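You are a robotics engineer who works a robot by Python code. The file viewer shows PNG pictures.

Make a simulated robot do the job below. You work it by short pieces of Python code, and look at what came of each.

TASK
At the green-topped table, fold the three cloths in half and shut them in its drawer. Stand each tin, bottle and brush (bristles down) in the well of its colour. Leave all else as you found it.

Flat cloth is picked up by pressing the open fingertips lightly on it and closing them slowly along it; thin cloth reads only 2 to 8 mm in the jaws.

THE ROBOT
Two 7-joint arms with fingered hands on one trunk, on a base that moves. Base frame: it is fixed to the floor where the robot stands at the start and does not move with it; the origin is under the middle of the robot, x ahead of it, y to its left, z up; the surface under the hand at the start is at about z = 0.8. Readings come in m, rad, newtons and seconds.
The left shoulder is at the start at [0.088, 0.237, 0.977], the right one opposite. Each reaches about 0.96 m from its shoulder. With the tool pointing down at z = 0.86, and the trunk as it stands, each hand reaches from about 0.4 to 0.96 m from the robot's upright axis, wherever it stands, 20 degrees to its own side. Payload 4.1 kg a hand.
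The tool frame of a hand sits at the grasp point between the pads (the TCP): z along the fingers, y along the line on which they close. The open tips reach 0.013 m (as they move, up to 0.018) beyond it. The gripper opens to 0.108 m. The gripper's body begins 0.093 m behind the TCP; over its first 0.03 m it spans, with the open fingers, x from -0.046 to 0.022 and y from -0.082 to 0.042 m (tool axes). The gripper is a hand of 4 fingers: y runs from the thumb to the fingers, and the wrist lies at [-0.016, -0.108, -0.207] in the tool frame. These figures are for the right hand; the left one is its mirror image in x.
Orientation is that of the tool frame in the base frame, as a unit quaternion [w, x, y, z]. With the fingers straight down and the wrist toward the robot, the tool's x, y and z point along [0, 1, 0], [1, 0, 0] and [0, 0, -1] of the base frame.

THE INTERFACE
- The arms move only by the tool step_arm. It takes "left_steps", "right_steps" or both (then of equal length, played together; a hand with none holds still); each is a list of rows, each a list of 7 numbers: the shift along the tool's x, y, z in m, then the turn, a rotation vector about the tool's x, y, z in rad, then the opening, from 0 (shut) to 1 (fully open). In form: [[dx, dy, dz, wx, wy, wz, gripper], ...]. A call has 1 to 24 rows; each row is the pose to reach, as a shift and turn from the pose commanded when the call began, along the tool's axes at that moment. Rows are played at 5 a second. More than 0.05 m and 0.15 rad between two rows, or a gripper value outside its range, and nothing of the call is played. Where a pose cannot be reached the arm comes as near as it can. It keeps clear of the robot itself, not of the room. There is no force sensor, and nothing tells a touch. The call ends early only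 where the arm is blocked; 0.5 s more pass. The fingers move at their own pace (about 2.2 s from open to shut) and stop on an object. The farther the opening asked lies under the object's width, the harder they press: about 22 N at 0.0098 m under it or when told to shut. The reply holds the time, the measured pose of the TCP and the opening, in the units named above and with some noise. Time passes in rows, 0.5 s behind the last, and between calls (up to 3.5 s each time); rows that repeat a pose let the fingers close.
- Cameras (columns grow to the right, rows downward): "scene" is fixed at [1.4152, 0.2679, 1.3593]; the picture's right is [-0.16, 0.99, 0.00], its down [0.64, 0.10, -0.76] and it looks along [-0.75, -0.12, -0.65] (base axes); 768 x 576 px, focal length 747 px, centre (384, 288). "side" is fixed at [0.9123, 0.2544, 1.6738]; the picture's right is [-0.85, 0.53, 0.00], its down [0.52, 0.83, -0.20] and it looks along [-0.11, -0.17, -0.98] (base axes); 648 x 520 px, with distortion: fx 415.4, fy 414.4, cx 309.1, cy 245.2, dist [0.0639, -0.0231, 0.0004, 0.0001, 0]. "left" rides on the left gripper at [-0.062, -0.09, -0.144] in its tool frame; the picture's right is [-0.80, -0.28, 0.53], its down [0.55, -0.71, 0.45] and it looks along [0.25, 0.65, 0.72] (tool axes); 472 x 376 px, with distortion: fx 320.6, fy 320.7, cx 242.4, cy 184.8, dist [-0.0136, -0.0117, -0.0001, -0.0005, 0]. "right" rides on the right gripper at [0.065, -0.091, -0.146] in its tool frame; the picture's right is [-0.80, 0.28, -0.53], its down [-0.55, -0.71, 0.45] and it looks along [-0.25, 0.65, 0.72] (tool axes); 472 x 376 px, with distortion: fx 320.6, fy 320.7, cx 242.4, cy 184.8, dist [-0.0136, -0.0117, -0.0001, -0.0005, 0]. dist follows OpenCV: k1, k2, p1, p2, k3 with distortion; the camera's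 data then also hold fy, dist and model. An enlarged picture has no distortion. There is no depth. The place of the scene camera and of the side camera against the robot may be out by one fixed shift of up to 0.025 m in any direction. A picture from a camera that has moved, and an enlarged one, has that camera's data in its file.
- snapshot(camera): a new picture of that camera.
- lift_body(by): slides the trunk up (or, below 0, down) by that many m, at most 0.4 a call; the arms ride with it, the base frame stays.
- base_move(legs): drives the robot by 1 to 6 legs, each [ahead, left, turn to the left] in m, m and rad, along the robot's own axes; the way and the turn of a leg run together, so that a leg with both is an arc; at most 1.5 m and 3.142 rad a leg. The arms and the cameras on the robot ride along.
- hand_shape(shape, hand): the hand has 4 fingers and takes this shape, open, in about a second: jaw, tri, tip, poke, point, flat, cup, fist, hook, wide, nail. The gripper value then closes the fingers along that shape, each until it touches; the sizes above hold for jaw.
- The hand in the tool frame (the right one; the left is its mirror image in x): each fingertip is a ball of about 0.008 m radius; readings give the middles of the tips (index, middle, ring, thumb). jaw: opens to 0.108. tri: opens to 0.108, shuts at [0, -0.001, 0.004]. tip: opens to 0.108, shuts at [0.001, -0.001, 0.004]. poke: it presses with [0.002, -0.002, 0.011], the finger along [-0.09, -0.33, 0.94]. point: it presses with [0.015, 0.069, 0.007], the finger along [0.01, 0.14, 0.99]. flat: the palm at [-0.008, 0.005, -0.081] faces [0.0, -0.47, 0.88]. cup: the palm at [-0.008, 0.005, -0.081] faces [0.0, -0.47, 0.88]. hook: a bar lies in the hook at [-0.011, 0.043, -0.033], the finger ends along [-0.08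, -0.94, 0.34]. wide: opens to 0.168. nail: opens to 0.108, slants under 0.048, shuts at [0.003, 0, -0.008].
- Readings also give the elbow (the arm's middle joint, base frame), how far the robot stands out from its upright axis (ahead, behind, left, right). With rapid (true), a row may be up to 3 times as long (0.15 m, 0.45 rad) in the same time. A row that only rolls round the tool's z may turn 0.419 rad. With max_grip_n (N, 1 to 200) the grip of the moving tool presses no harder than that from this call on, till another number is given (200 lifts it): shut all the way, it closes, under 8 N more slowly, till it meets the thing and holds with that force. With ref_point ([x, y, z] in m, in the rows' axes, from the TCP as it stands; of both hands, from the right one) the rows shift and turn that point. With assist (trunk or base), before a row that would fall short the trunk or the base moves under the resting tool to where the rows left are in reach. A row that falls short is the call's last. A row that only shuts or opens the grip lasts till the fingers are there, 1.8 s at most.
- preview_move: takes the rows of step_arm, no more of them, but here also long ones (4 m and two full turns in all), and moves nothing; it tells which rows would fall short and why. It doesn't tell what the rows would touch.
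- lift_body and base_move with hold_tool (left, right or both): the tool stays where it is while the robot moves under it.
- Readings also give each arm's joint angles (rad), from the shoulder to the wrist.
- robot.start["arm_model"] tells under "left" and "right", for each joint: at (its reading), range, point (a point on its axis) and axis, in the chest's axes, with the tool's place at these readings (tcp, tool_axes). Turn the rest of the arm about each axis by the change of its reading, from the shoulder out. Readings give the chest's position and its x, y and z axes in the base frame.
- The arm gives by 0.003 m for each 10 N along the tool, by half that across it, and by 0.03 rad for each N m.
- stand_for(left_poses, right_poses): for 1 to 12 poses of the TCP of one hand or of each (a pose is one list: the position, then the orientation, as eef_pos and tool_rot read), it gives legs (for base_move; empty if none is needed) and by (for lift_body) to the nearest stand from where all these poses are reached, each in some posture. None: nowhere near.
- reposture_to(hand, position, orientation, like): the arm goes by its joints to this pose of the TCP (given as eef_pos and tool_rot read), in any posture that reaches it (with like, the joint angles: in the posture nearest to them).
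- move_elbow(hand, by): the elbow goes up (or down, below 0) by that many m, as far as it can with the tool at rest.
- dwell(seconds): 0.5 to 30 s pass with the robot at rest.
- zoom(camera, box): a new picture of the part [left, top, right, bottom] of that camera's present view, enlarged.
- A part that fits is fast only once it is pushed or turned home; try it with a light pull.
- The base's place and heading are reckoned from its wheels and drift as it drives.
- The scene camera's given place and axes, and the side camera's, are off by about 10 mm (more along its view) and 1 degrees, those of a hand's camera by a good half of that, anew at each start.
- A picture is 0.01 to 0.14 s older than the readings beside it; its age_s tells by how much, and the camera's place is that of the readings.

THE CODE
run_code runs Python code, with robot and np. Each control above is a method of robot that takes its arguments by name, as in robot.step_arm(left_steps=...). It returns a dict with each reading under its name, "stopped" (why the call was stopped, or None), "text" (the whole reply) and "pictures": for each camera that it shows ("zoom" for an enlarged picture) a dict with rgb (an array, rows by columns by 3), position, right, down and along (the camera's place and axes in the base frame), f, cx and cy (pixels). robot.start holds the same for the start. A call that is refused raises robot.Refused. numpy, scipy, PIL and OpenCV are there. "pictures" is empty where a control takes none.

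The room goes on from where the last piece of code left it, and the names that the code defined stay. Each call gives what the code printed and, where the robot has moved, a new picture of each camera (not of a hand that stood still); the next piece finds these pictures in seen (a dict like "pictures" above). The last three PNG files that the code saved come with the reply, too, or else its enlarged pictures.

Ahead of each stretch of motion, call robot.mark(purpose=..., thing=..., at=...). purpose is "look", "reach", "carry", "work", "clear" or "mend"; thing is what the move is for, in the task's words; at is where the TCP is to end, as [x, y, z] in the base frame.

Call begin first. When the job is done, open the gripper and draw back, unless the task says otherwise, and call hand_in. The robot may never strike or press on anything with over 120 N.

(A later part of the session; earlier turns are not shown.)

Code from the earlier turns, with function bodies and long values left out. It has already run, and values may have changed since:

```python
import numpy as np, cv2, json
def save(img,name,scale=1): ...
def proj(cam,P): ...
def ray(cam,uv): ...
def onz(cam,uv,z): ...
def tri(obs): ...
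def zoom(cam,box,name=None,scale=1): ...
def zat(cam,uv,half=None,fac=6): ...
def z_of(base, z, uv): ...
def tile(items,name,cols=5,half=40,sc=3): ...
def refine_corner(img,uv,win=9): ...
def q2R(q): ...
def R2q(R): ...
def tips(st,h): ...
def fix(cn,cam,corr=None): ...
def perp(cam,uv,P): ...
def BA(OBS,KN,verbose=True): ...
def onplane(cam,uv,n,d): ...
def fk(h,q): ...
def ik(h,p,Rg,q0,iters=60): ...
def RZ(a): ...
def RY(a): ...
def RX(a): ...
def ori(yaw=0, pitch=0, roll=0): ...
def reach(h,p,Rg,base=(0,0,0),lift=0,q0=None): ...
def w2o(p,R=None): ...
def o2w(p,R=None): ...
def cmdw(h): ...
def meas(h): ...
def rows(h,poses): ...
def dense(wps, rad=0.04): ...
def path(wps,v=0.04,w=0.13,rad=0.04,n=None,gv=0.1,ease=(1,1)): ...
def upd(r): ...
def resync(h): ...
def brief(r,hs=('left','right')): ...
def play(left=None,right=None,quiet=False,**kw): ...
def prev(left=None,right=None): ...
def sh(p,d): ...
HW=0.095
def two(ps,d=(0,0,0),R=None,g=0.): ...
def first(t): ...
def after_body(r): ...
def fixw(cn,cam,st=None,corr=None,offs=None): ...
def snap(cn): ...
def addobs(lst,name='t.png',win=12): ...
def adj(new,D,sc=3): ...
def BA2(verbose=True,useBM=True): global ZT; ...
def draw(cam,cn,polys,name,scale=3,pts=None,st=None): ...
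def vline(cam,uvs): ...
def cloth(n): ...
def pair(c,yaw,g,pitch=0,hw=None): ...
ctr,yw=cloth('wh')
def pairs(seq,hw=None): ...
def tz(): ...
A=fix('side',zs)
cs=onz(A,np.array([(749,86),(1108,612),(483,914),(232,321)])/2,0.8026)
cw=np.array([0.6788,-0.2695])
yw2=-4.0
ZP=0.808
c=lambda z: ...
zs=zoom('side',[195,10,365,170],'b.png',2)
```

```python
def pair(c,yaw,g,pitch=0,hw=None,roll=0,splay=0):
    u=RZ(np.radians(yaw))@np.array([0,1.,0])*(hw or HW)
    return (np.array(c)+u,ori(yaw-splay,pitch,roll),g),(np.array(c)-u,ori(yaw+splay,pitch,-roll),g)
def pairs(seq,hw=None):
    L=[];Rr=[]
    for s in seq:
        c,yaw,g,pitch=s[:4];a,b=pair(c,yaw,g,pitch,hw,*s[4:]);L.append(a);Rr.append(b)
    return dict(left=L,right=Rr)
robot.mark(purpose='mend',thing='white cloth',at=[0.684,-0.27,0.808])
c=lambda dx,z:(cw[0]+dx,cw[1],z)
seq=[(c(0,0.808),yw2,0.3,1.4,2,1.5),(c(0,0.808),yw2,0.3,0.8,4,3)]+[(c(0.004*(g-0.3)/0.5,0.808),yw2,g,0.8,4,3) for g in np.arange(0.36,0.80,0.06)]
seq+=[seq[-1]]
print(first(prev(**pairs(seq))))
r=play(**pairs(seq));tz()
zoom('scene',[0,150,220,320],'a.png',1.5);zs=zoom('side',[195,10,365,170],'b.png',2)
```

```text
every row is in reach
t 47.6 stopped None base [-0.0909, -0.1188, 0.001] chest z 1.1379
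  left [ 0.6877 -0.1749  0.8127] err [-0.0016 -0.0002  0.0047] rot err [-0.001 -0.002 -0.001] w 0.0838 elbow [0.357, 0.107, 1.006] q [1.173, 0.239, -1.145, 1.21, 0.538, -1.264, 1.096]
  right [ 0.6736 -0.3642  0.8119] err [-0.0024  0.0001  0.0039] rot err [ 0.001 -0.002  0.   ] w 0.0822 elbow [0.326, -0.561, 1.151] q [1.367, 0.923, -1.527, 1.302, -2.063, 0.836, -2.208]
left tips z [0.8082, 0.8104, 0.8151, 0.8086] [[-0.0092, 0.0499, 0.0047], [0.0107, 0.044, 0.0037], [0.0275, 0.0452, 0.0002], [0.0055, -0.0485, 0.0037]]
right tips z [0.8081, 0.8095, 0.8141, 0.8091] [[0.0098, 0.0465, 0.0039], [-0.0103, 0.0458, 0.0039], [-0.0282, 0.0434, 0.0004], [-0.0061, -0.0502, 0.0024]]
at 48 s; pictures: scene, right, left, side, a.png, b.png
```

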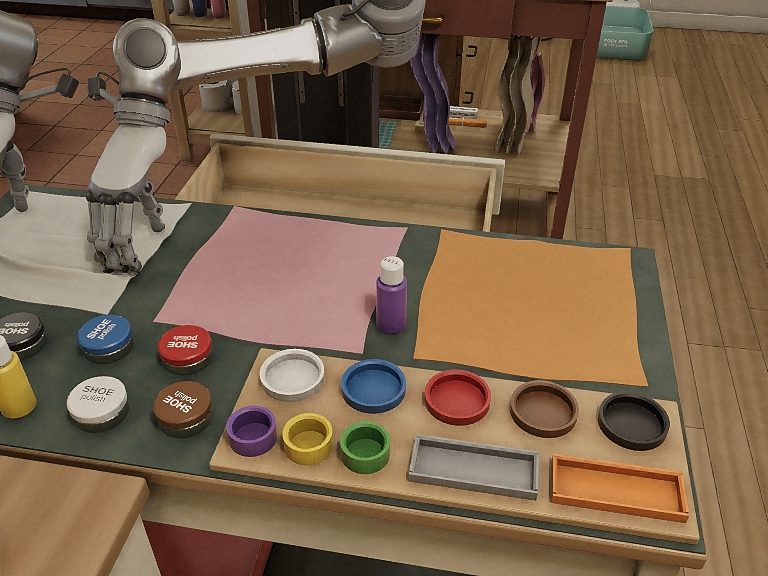

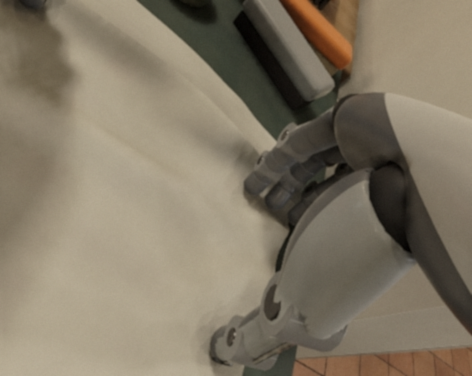

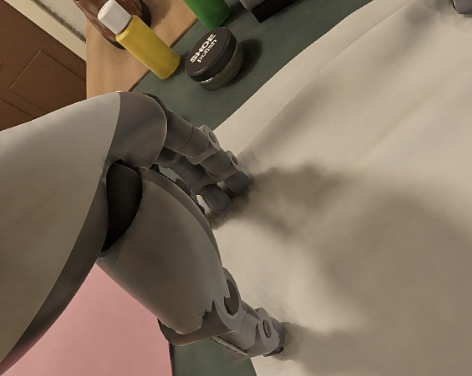

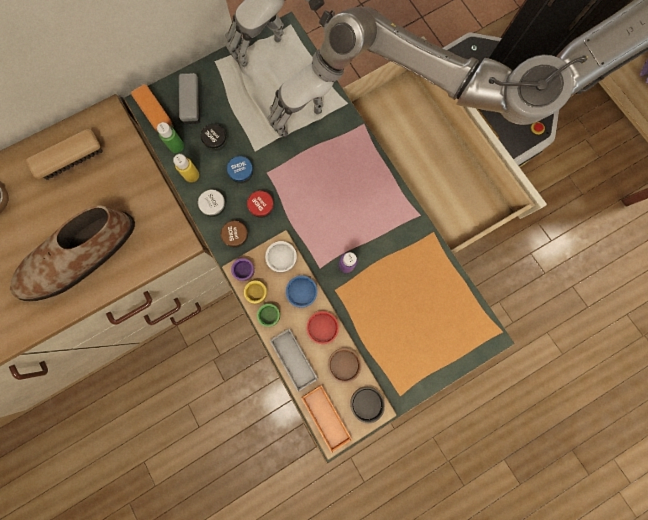

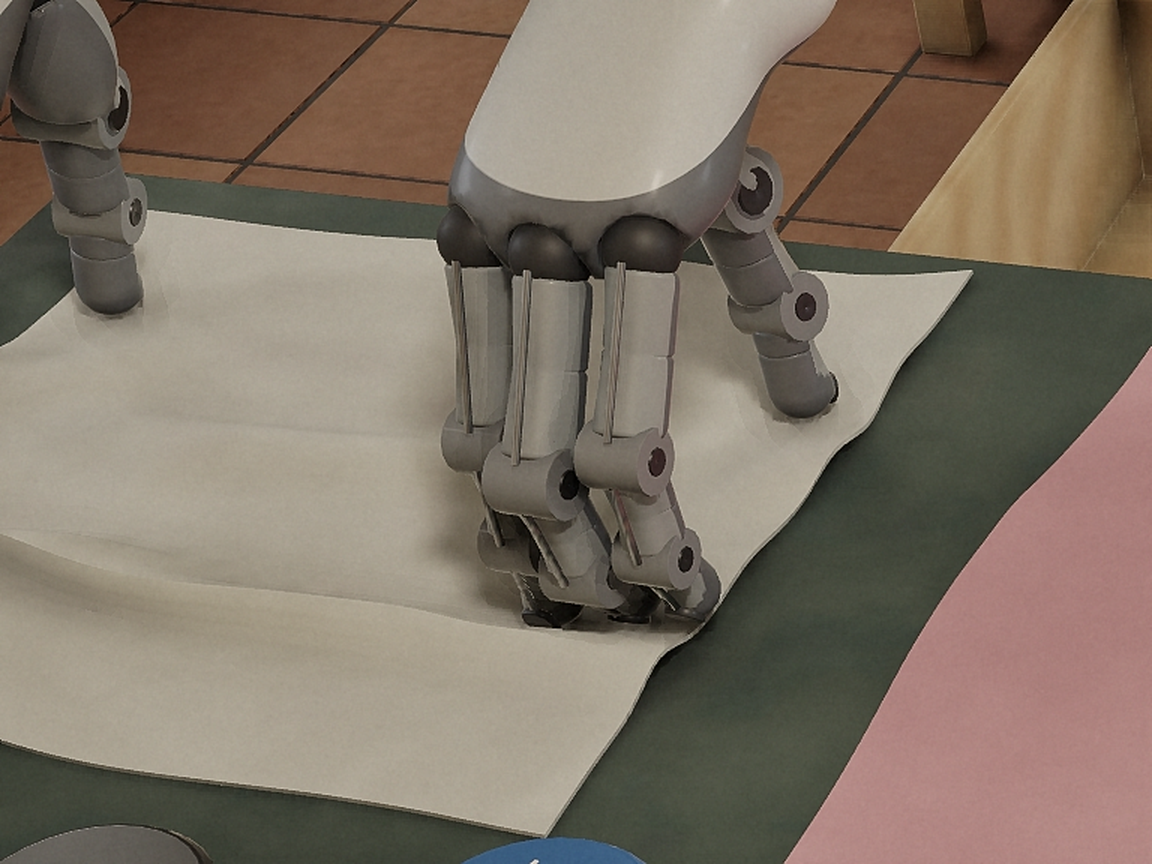

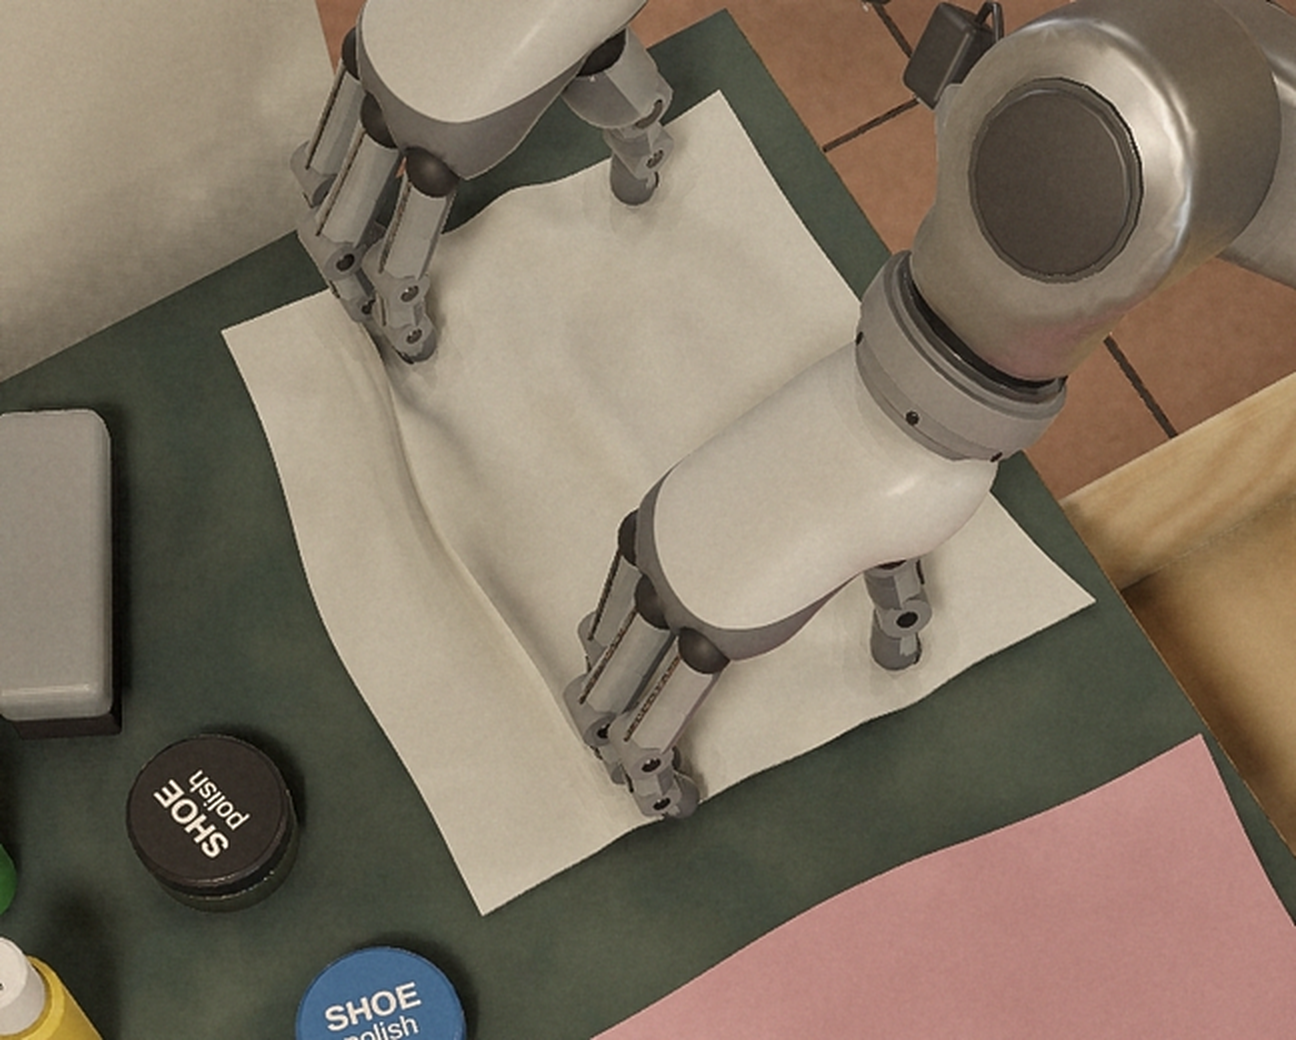

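```python
A=fix('side',zs)
cs=onz(A,np.array([(720,90),(1096,601),(483,915),(222,331)])/2,0.8026);print(cs)
xr=cs[0][0]+0.124;xl=cs[1][0]+0.125
cw=np.array([(xr+xl)/2,-0.2715]);yw2=np.degrees(np.arctan2(xr-xl,0.19));print(cw,yw2)
robot.mark(purpose='mend',thing='white cloth',at=[float(cw[0]),float(cw[1]),0.808])
c0=np.array([0.6828,-0.2695])
def cc(t,z): p=c0+(cw-c0)*t;return (p[0],p[1],z)
yy=lambda t:-4+(yw2+4)*t
seq=[(cc(0,0.8135),-4,0.78,0.8,4,3),(cc(0.1,0.8165),yy(0.1),0.75,0.8,4,3),(cc(0.5,0.817),yy(0.5),0.65,0.8,4,3),(cc(0.85,0.817),yy(0.85),0.56,0.8,4,3),(cc(1,0.8165),yw2,0.52,0.8,4,3),(cc(1,0.815),yw2,0.52,0.8,4,3),(cc(1,0.811),yw2,0.52,0.8,4,3),(cc(1,0.808),yw2,0.52,0.8,4,3),(cc(1,0.808),yw2,0.52,0.8,4,3)]
seq+=[(cc(1,0.808),yw2,g,0.8,4,3) for g in(0.47,0.42,0.37,0.32,0.27,0.22)]
print(first(prev(**pairs(seq))))
r=play(**pairs(seq));tz()
zoom('scene',[0,150,220,320],'a.png',1.5);zs=zoom('side',[195,10,365,170],'b.png',2)
```

```text
[[ 0.5728 -0.3897  0.8026]
 [ 0.5678 -0.1432  0.8026]
 [ 0.8116 -0.156   0.8026]
 [ 0.7771 -0.4007  0.8026]]
[ 0.6948 -0.2715] 1.2072920071010462
every row is in reach
t 53.3 stopped None base [-0.0908, -0.1188, 0.001] chest z 1.1378
  left [ 0.6926 -0.1772  0.813 ] err [-0.0002 -0.0006  0.005 ] rot err [-0.    -0.006 -0.004] w 0.0208 elbow [0.357, 0.093, 1.006] q [1.182, 0.202, -1.138, 1.159, 0.508, -1.302, 1.162]
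  right [ 0.6962 -0.3659  0.8119] err [-0.0005  0.0006  0.0039] rot err [ 0.006 -0.004  0.   ] w 0.0182 elbow [0.33, -0.555, 1.142] q [1.349, 0.899, -1.51, 1.189, -1.955, 0.75, -2.424]
left tips z [0.8091, 0.8099, 0.8152, 0.8109] [[-0.0084, 0.0178, 0.0037], [0.0101, 0.0178, 0.0042], [0.0279, 0.0146, 0.0], [0.0, -0.0147, 0.0018]]
right tips z [0.8082, 0.81, 0.8126, 0.8111] [[0.009, 0.0143, 0.0034], [-0.0091, 0.0158, 0.0028], [-0.0268, 0.0155, 0.0013], [0.0008, -0.0076, 0.0006]]
at 54 s; pictures: scene, right, left, side, a.png, b.png
```

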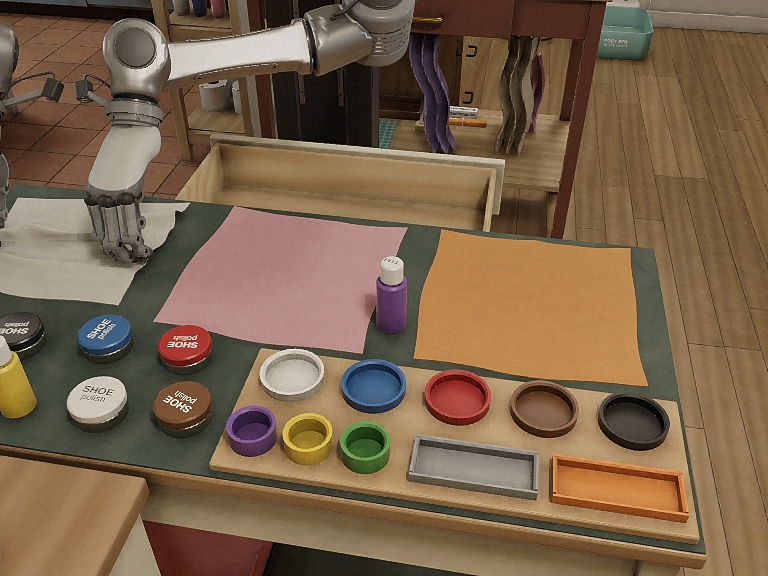

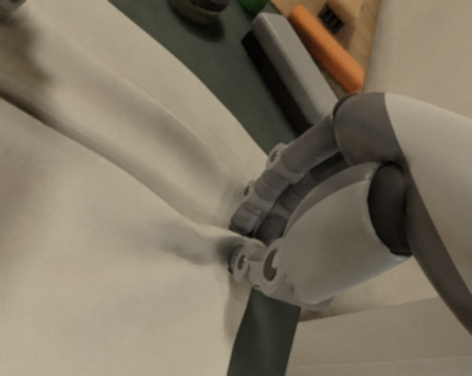

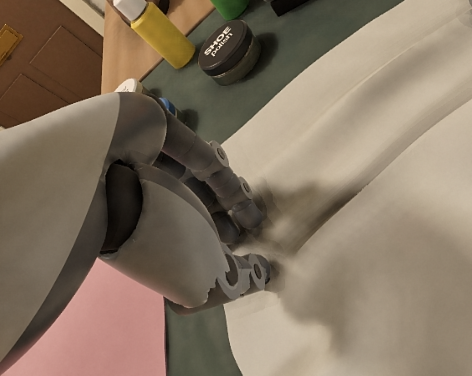

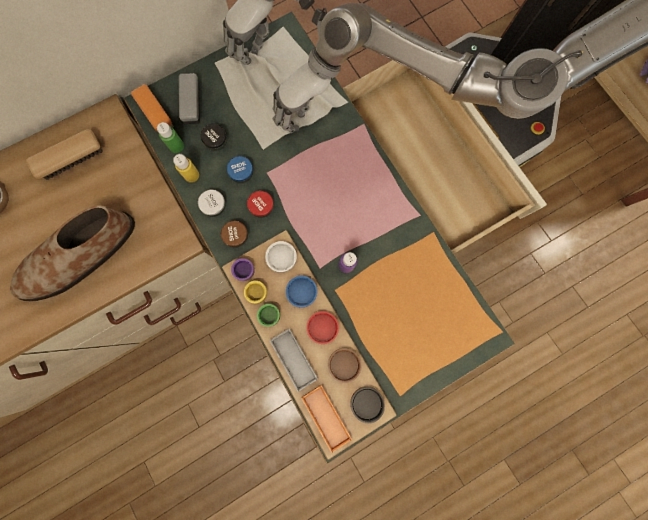

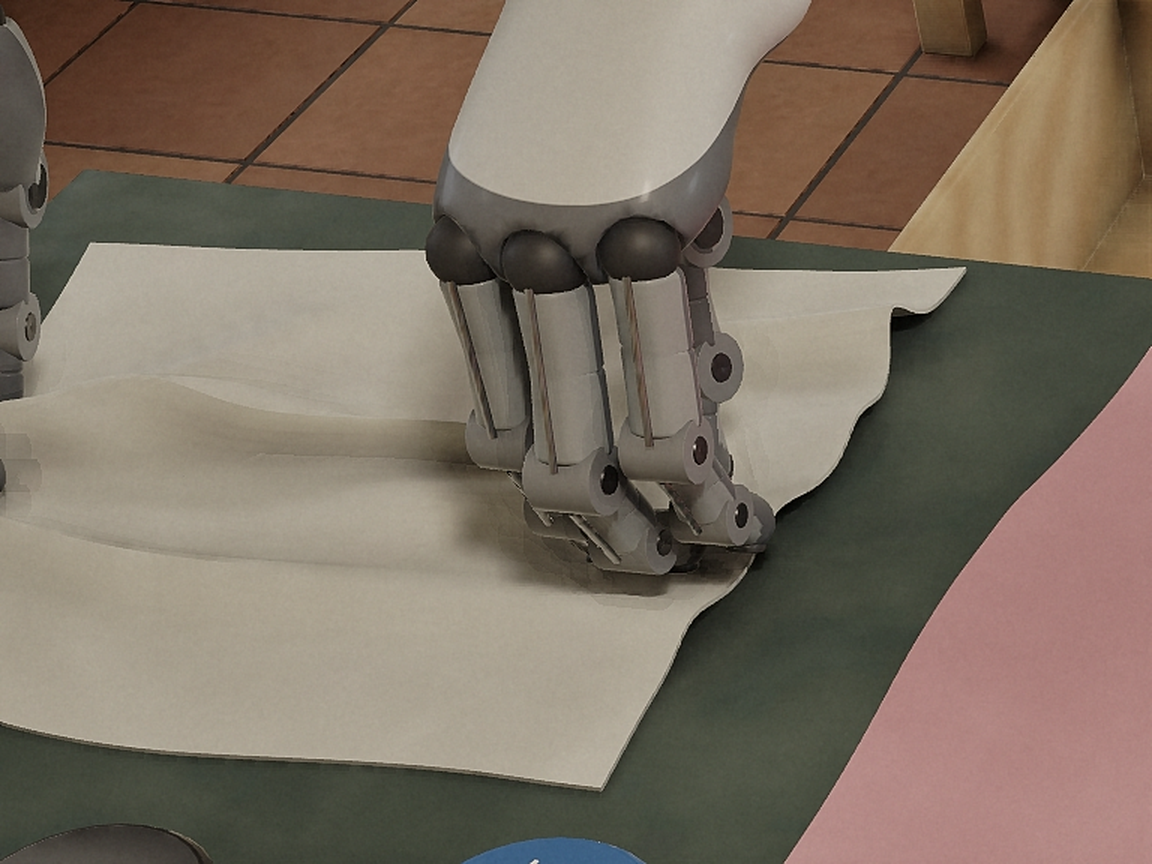

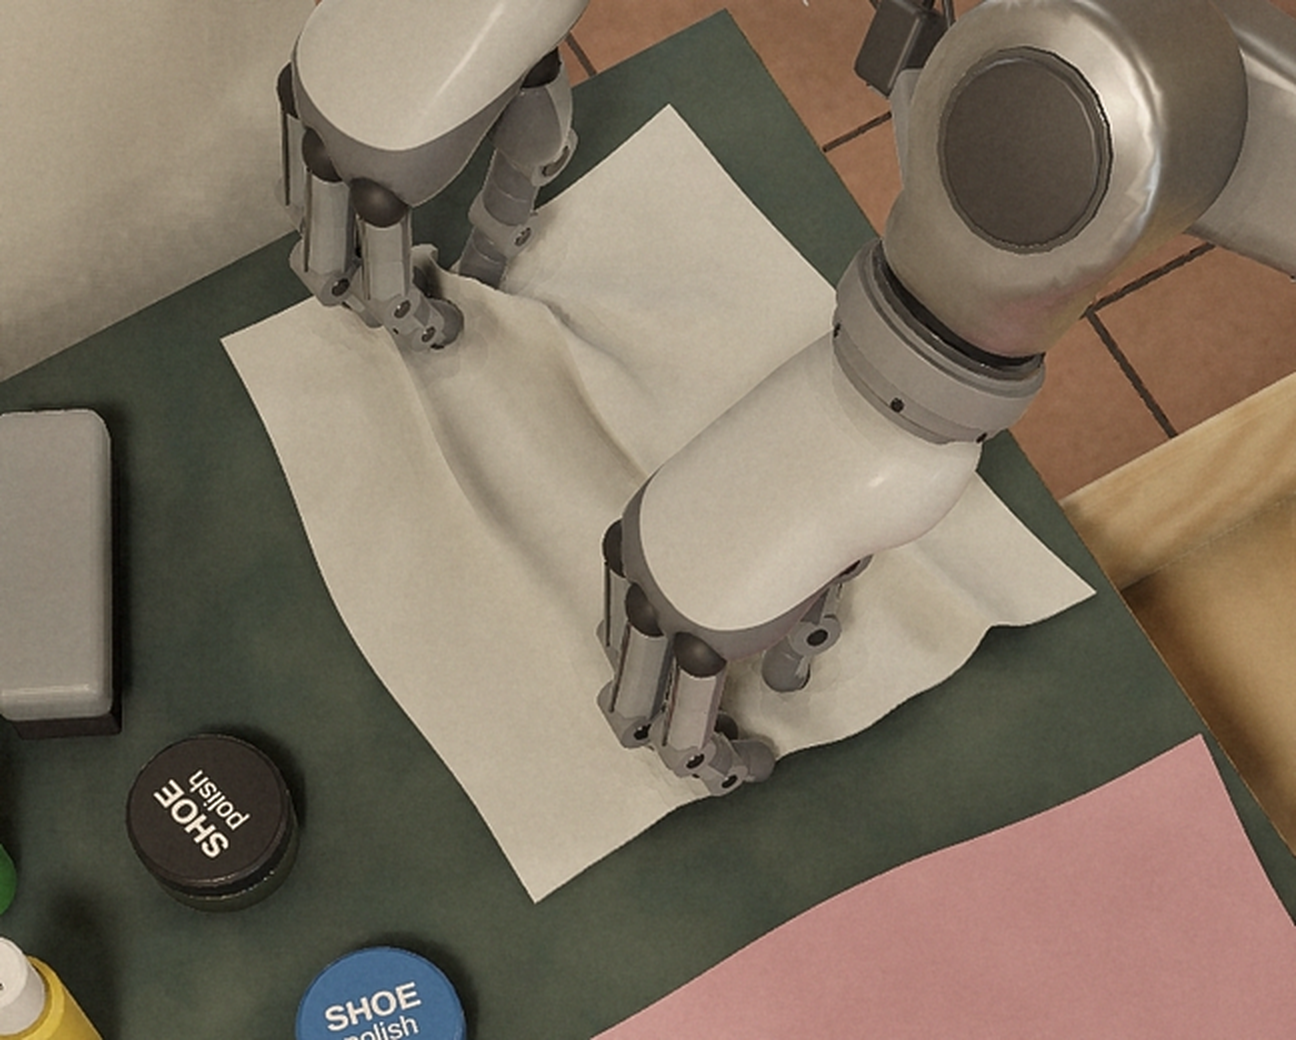

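```python
robot.mark(purpose='mend',thing='white cloth',at=[0.69,-0.177,0.808])
pl=cmdw('left')[0];pr=cmdw('right')[0]
Lp=lambda dx,z,g,pit:(np.array([pl[0]+dx,pl[1],z]),ori(yw2-3,pit,4),g)
Rp=lambda z,g,pit:(np.array([pr[0],pr[1],z]),ori(yw2+3,pit,-4),g)
LL=[Lp(0,0.8105,0.24,-1),Lp(-0.004,0.8105,0.31,-2),Lp(-0.008,0.8105,0.38,-2),Lp(-0.012,0.8105,0.45,-2),Lp(-0.013,0.8105,0.47,-1),Lp(-0.013,0.809,0.47,1.5),Lp(-0.013,0.8075,0.47,2.8),Lp(-0.013,0.8075,0.47,2.8)]
LL+=[Lp(-0.013+0.012*t,0.8075,0.47*(1-t),2.8+2*t) for t in np.linspace(0.11,1,9)]
RRr=[Rp(0.808,0.2,2),Rp(0.808,0.15,3),Rp(0.808,0.1,3.5),Rp(0.808,0.05,4),Rp(0.808,0.0,4)]
r=play(left=LL,right=RRr);tz()
zoom('scene',[0,150,220,320],'a.png',1.5);zs=zoom('side',[195,10,365,170],'b.png',2)
zl=zoom('left',[180,180,330,320]);zr=zoom('right',[180,180,330,320]);save(np.hstack([zl['rgb'],zr['rgb']]),'c.png',1.5)
```

```text
t 57.6 stopped None base [-0.0908, -0.1188, 0.001] chest z 1.1379
  left [ 0.6898 -0.1765  0.8116] err [-0.002   0.0001  0.0041] rot err [ 0.003 -0.005  0.002] w 0.008 elbow [0.354, 0.102, 0.999] q [1.159, 0.222, -1.171, 1.213, 0.426, -1.293, 1.229]
  right [ 0.6953 -0.3665  0.8123] err [-0.0014 -0.      0.0043] rot err [ 0.003 -0.002 -0.001] w 0.0045 elbow [0.326, -0.561, 1.143] q [1.346, 0.918, -1.513, 1.244, -2.054, 0.723, -2.325]
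left tips z [0.8092, 0.8122, 0.8149, 0.8135] [[-0.0079, 0.0093, 0.0027], [0.0099, 0.006, 0.0007], [0.0283, 0.0086, -0.0005], [-0.0037, 0.0022, -0.002]]
right tips z [0.8089, 0.8104, 0.8137, 0.8105] [[0.0089, 0.0121, 0.0037], [-0.0104, 0.0086, 0.0032], [-0.0265, 0.0061, 0.0008], [0.0025, -0.0031, 0.0014]]
at 58 s; pictures: scene, right, left, side, a.png, b.png, c.png
```

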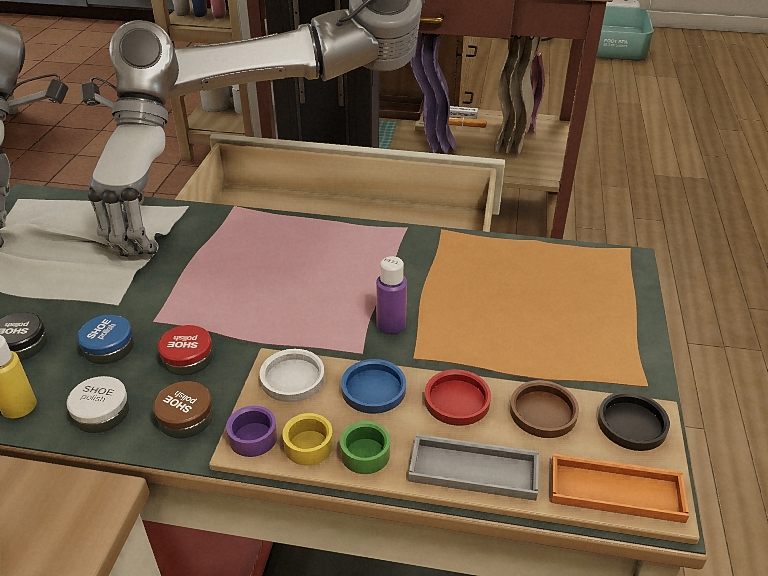

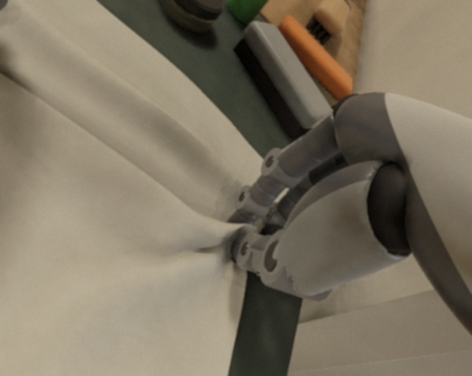

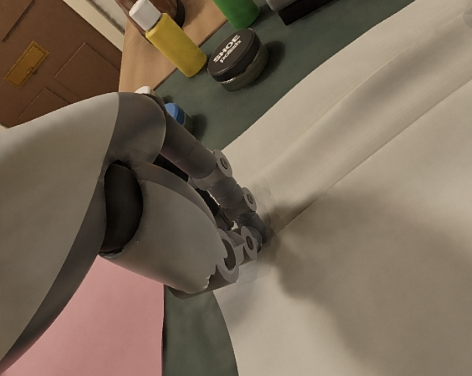

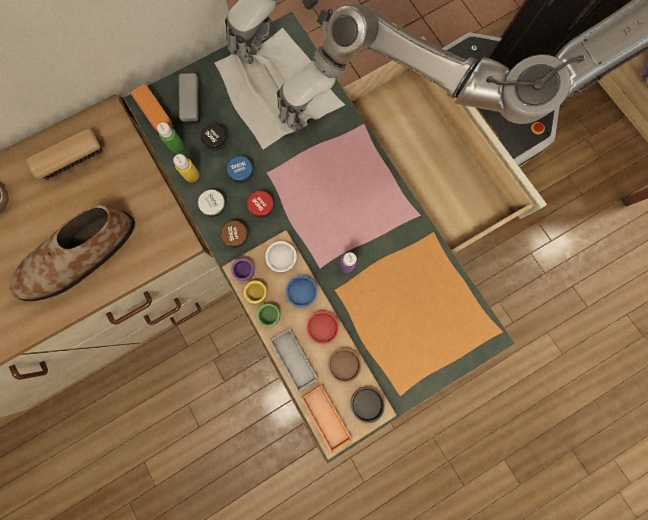

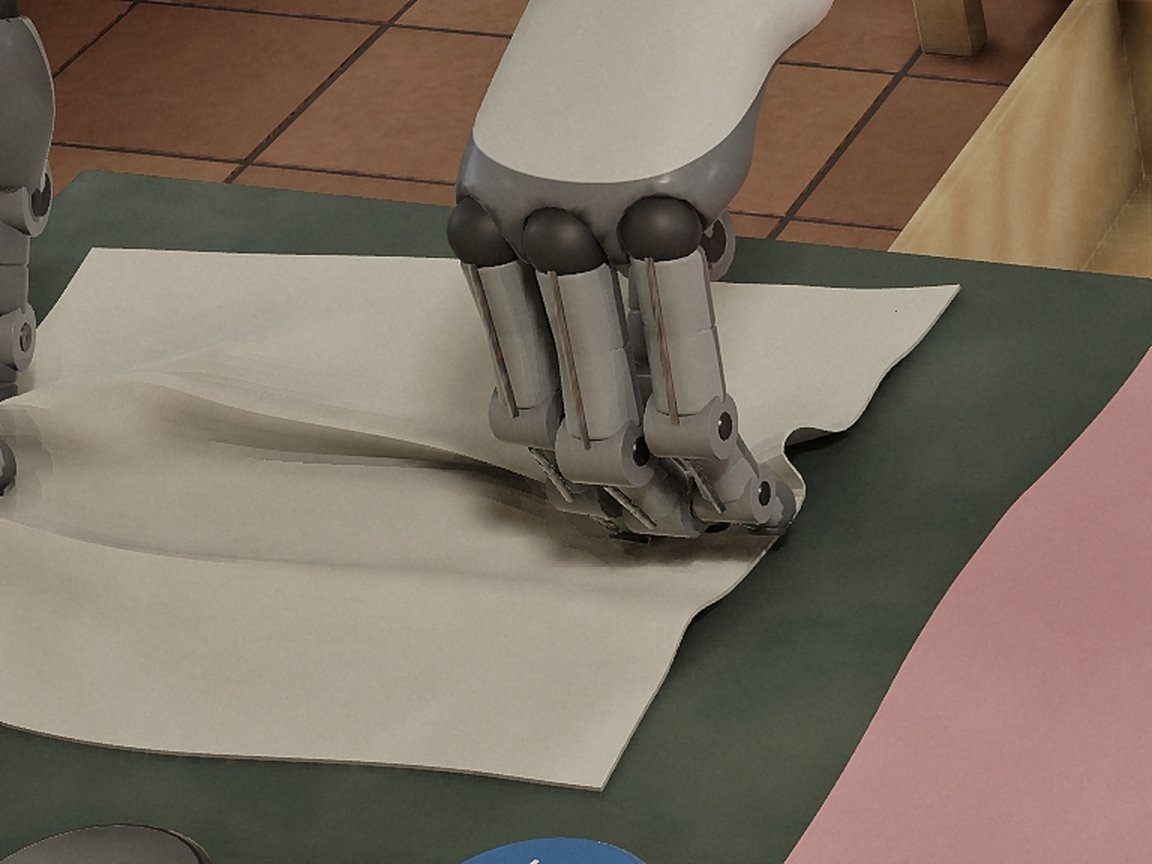

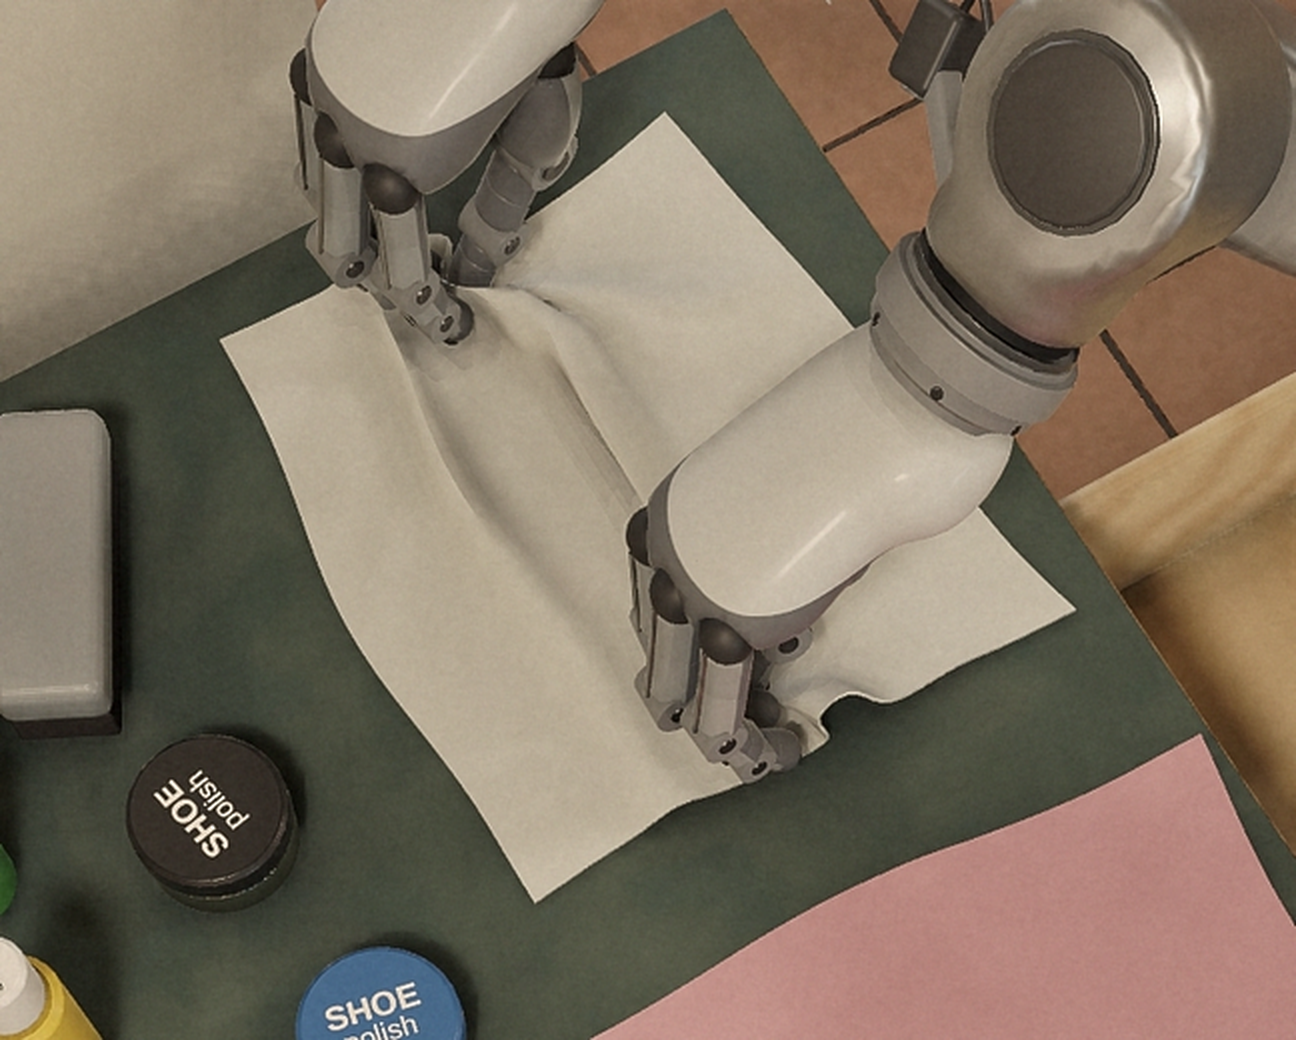

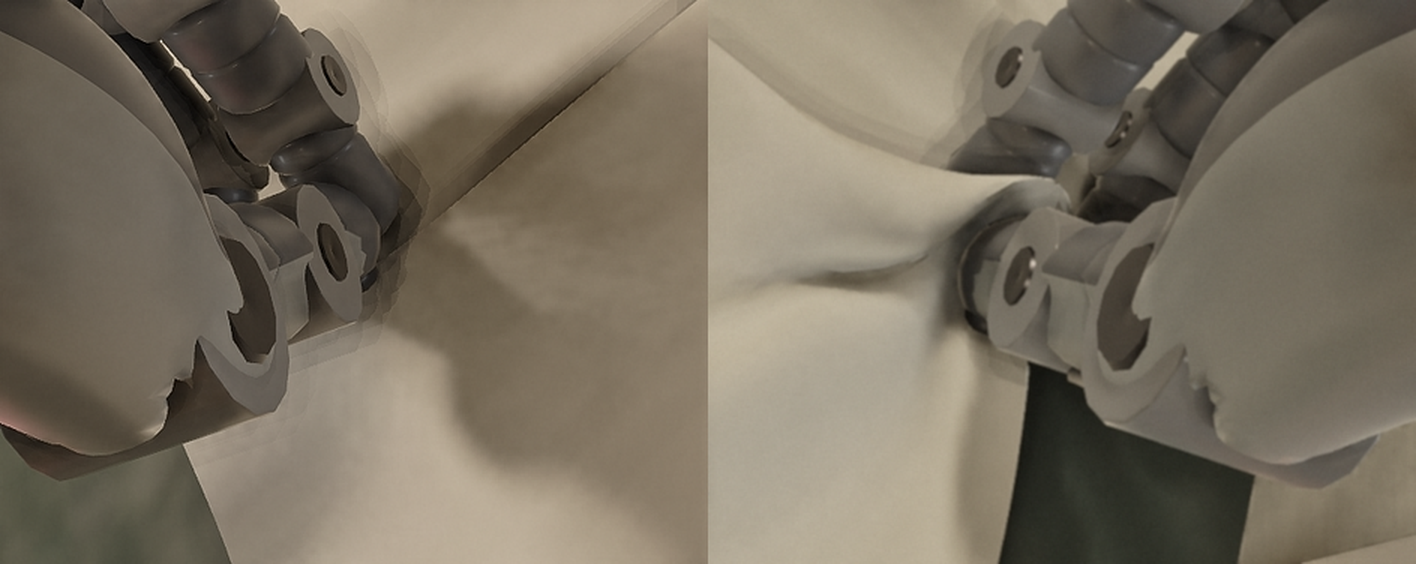

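```python
A=fix('side',zs)
cs=onz(A,np.array([(666,112),(1076,609),(535,903),(220,340)])/2,0.8026);print(cs)
xm=(cs[1][0]+cs[2][0])/2-0.002;print(xm)
robot.mark(purpose='mend',thing='white cloth',at=[float(xm),-0.177,0.808])
Lq=lambda x,z,g,pit:(np.array([x,pl[1]-0.002,z]),ori(-3,pit,4),g)
x0=cmdw('left')[0][0]
LL=[Lq(x0,0.815,0.0,4),Lq(x0,0.822,0.15,3.5),Lq(x0-0.002,0.827,0.3,3),Lq((x0+xm)/2,0.828,0.45,2.5),Lq(xm,0.828,0.6,2),Lq(xm,0.828,0.62,2)]
r=play(left=LL);tz()
zoom('scene',[0,150,220,320],'a.png',1.5);zs=zoom('side',[195,10,365,170],'b.png',2)
```

```text
[[ 0.5944 -0.3924  0.8026]
 [ 0.5754 -0.1444  0.8026]
 [ 0.7941 -0.1503  0.8026]
 [ 0.7795 -0.3979  0.8026]]
0.6827682984044645
t 60.9 stopped None base [-0.0908, -0.1188, 0.001] chest z 1.1378
  left [ 0.682  -0.1788  0.8295] err [-0.0008 -0.0003  0.0015] rot err [ 0.002 -0.003 -0.001] w 0.0659 elbow [0.358, 0.104, 1.009] q [1.18, 0.234, -1.134, 1.253, 0.497, -1.346, 1.176]
left tips z [0.8259, 0.8274, 0.8328, 0.8257] [[-0.0093, 0.0404, 0.0045], [0.0092, 0.0418, 0.0044], [0.0288, 0.0402, 0.0003], [0.0037, -0.0414, 0.0025]]
right tips z [0.8079, 0.8109, 0.8133, 0.811] [[0.0096, 0.0092, 0.0044], [-0.0103, 0.0093, 0.0028], [-0.027, 0.0047, 0.0011], [0.002, -0.0025, 0.001]]
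at 61 s; pictures: scene, left, side, a.png, b.png
```

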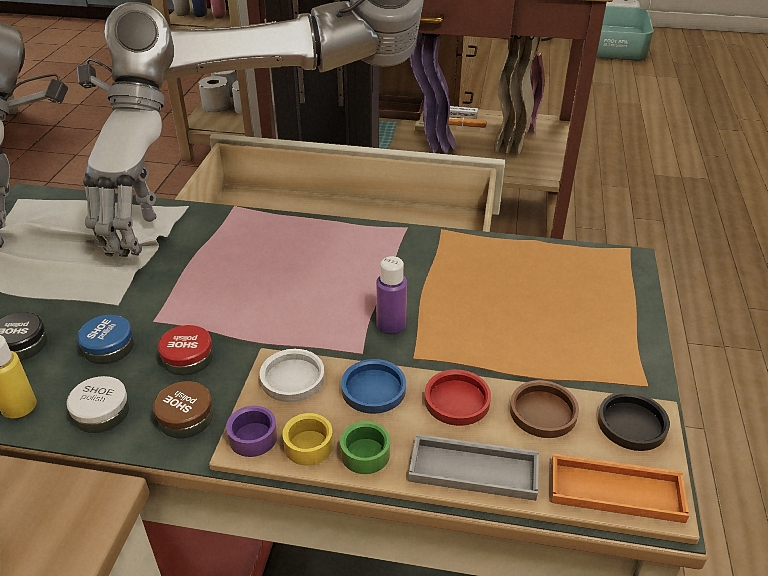

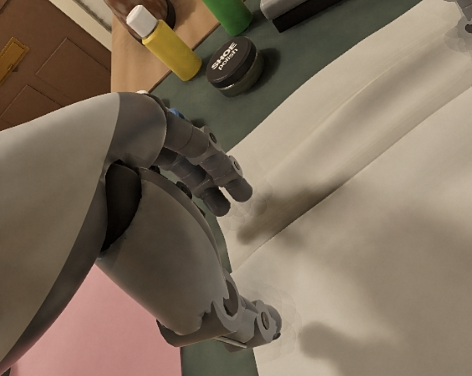

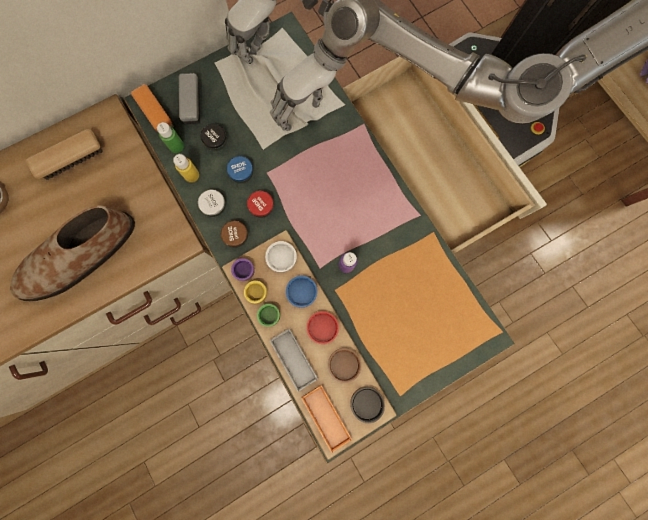

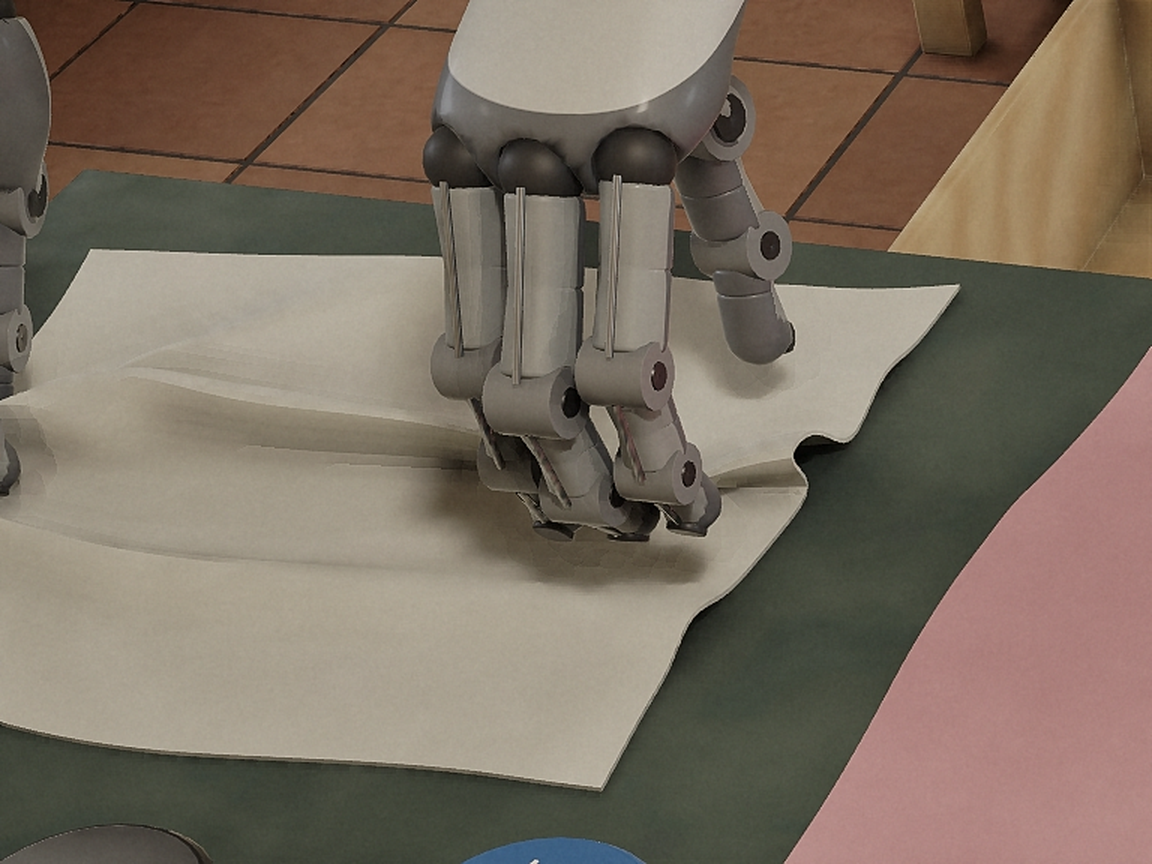

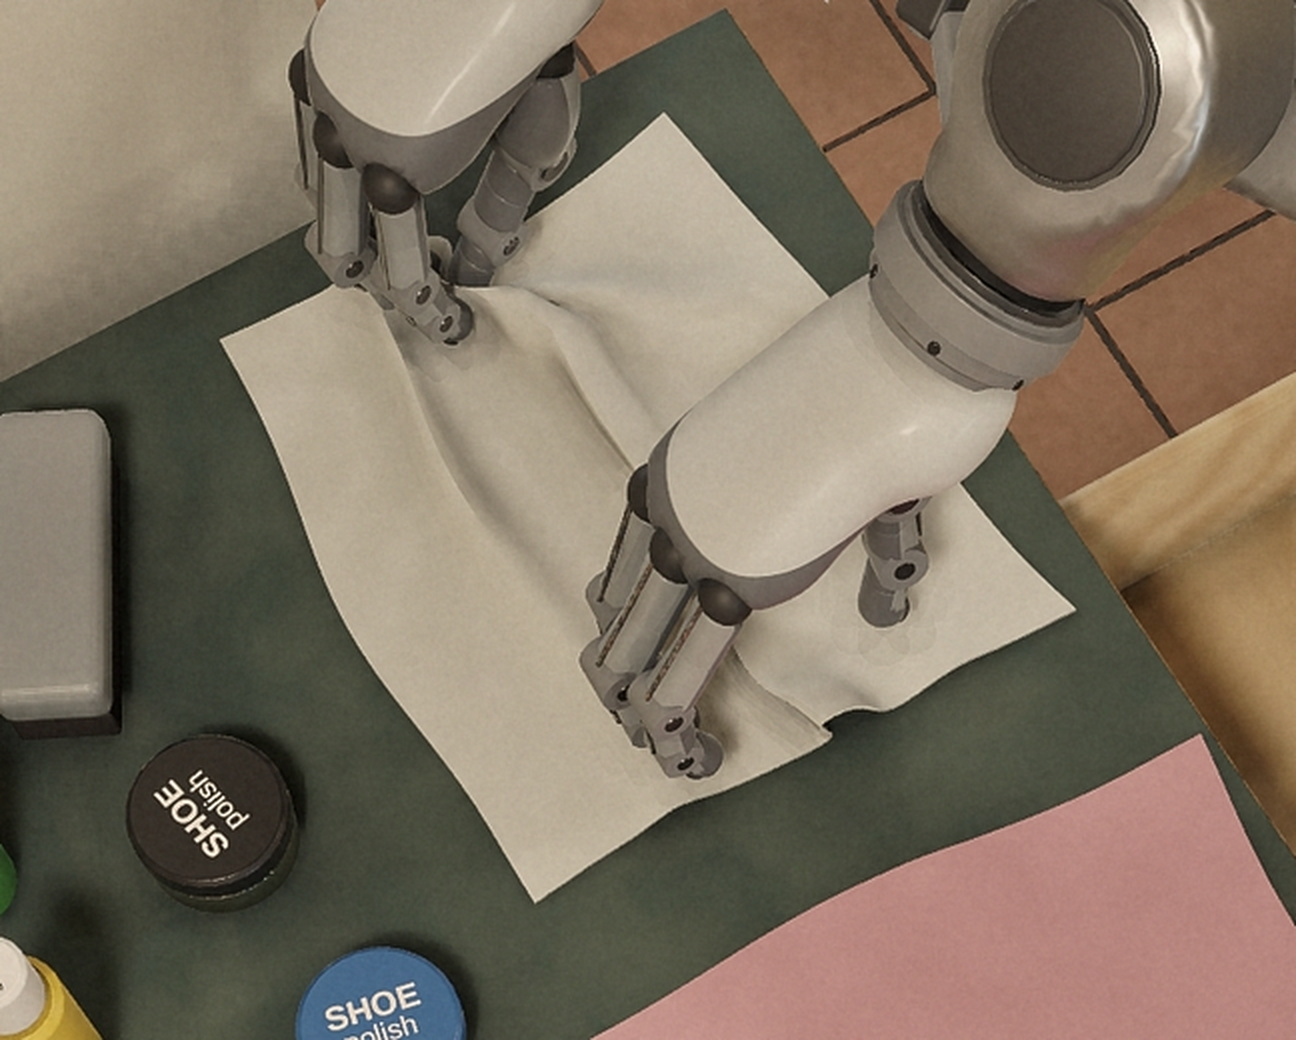

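```python
LL=[Lq(xm,z,0.62,2) for z in(0.82,0.814,0.810,0.8085)]+[Lq(xm,0.8085,g,2) for g in np.linspace(0.57,0,12)]
r=play(left=LL);tz()
zoom('scene',[0,150,220,320],'a.png',1.5);zs=zoom('side',[195,10,365,170],'b.png',2)
zl=zoom('left',[180,180,330,320]);zr=zoom('right',[180,180,330,320]);save(np.hstack([zl['rgb'],zr['rgb']]),'c.png',1.5)
```

```text
t 66.1 stopped None base [-0.0908, -0.1188, 0.001] chest z 1.1379
  left [ 0.6827 -0.1782  0.8121] err [-0.0001  0.0003  0.0036] rot err [ 0.    -0.007  0.001] w 0.0122 elbow [0.354, 0.102, 0.999] q [1.159, 0.222, -1.147, 1.225, 0.473, -1.314, 1.183]
left tips z [0.8089, 0.8116, 0.8152, 0.8132] [[-0.009, 0.0134, 0.0031], [0.0097, 0.0106, 0.0016], [0.028, 0.0097, -0.0007], [-0.0026, -0.0007, -0.0013]]
right tips z [0.8079, 0.8109, 0.8133, 0.811] [[0.0096, 0.0092, 0.0044], [-0.0103, 0.0093, 0.0028], [-0.027, 0.0047, 0.0011], [0.002, -0.0025, 0.001]]
at 66 s; pictures: scene, left, side, a.png, b.png, c.png
```

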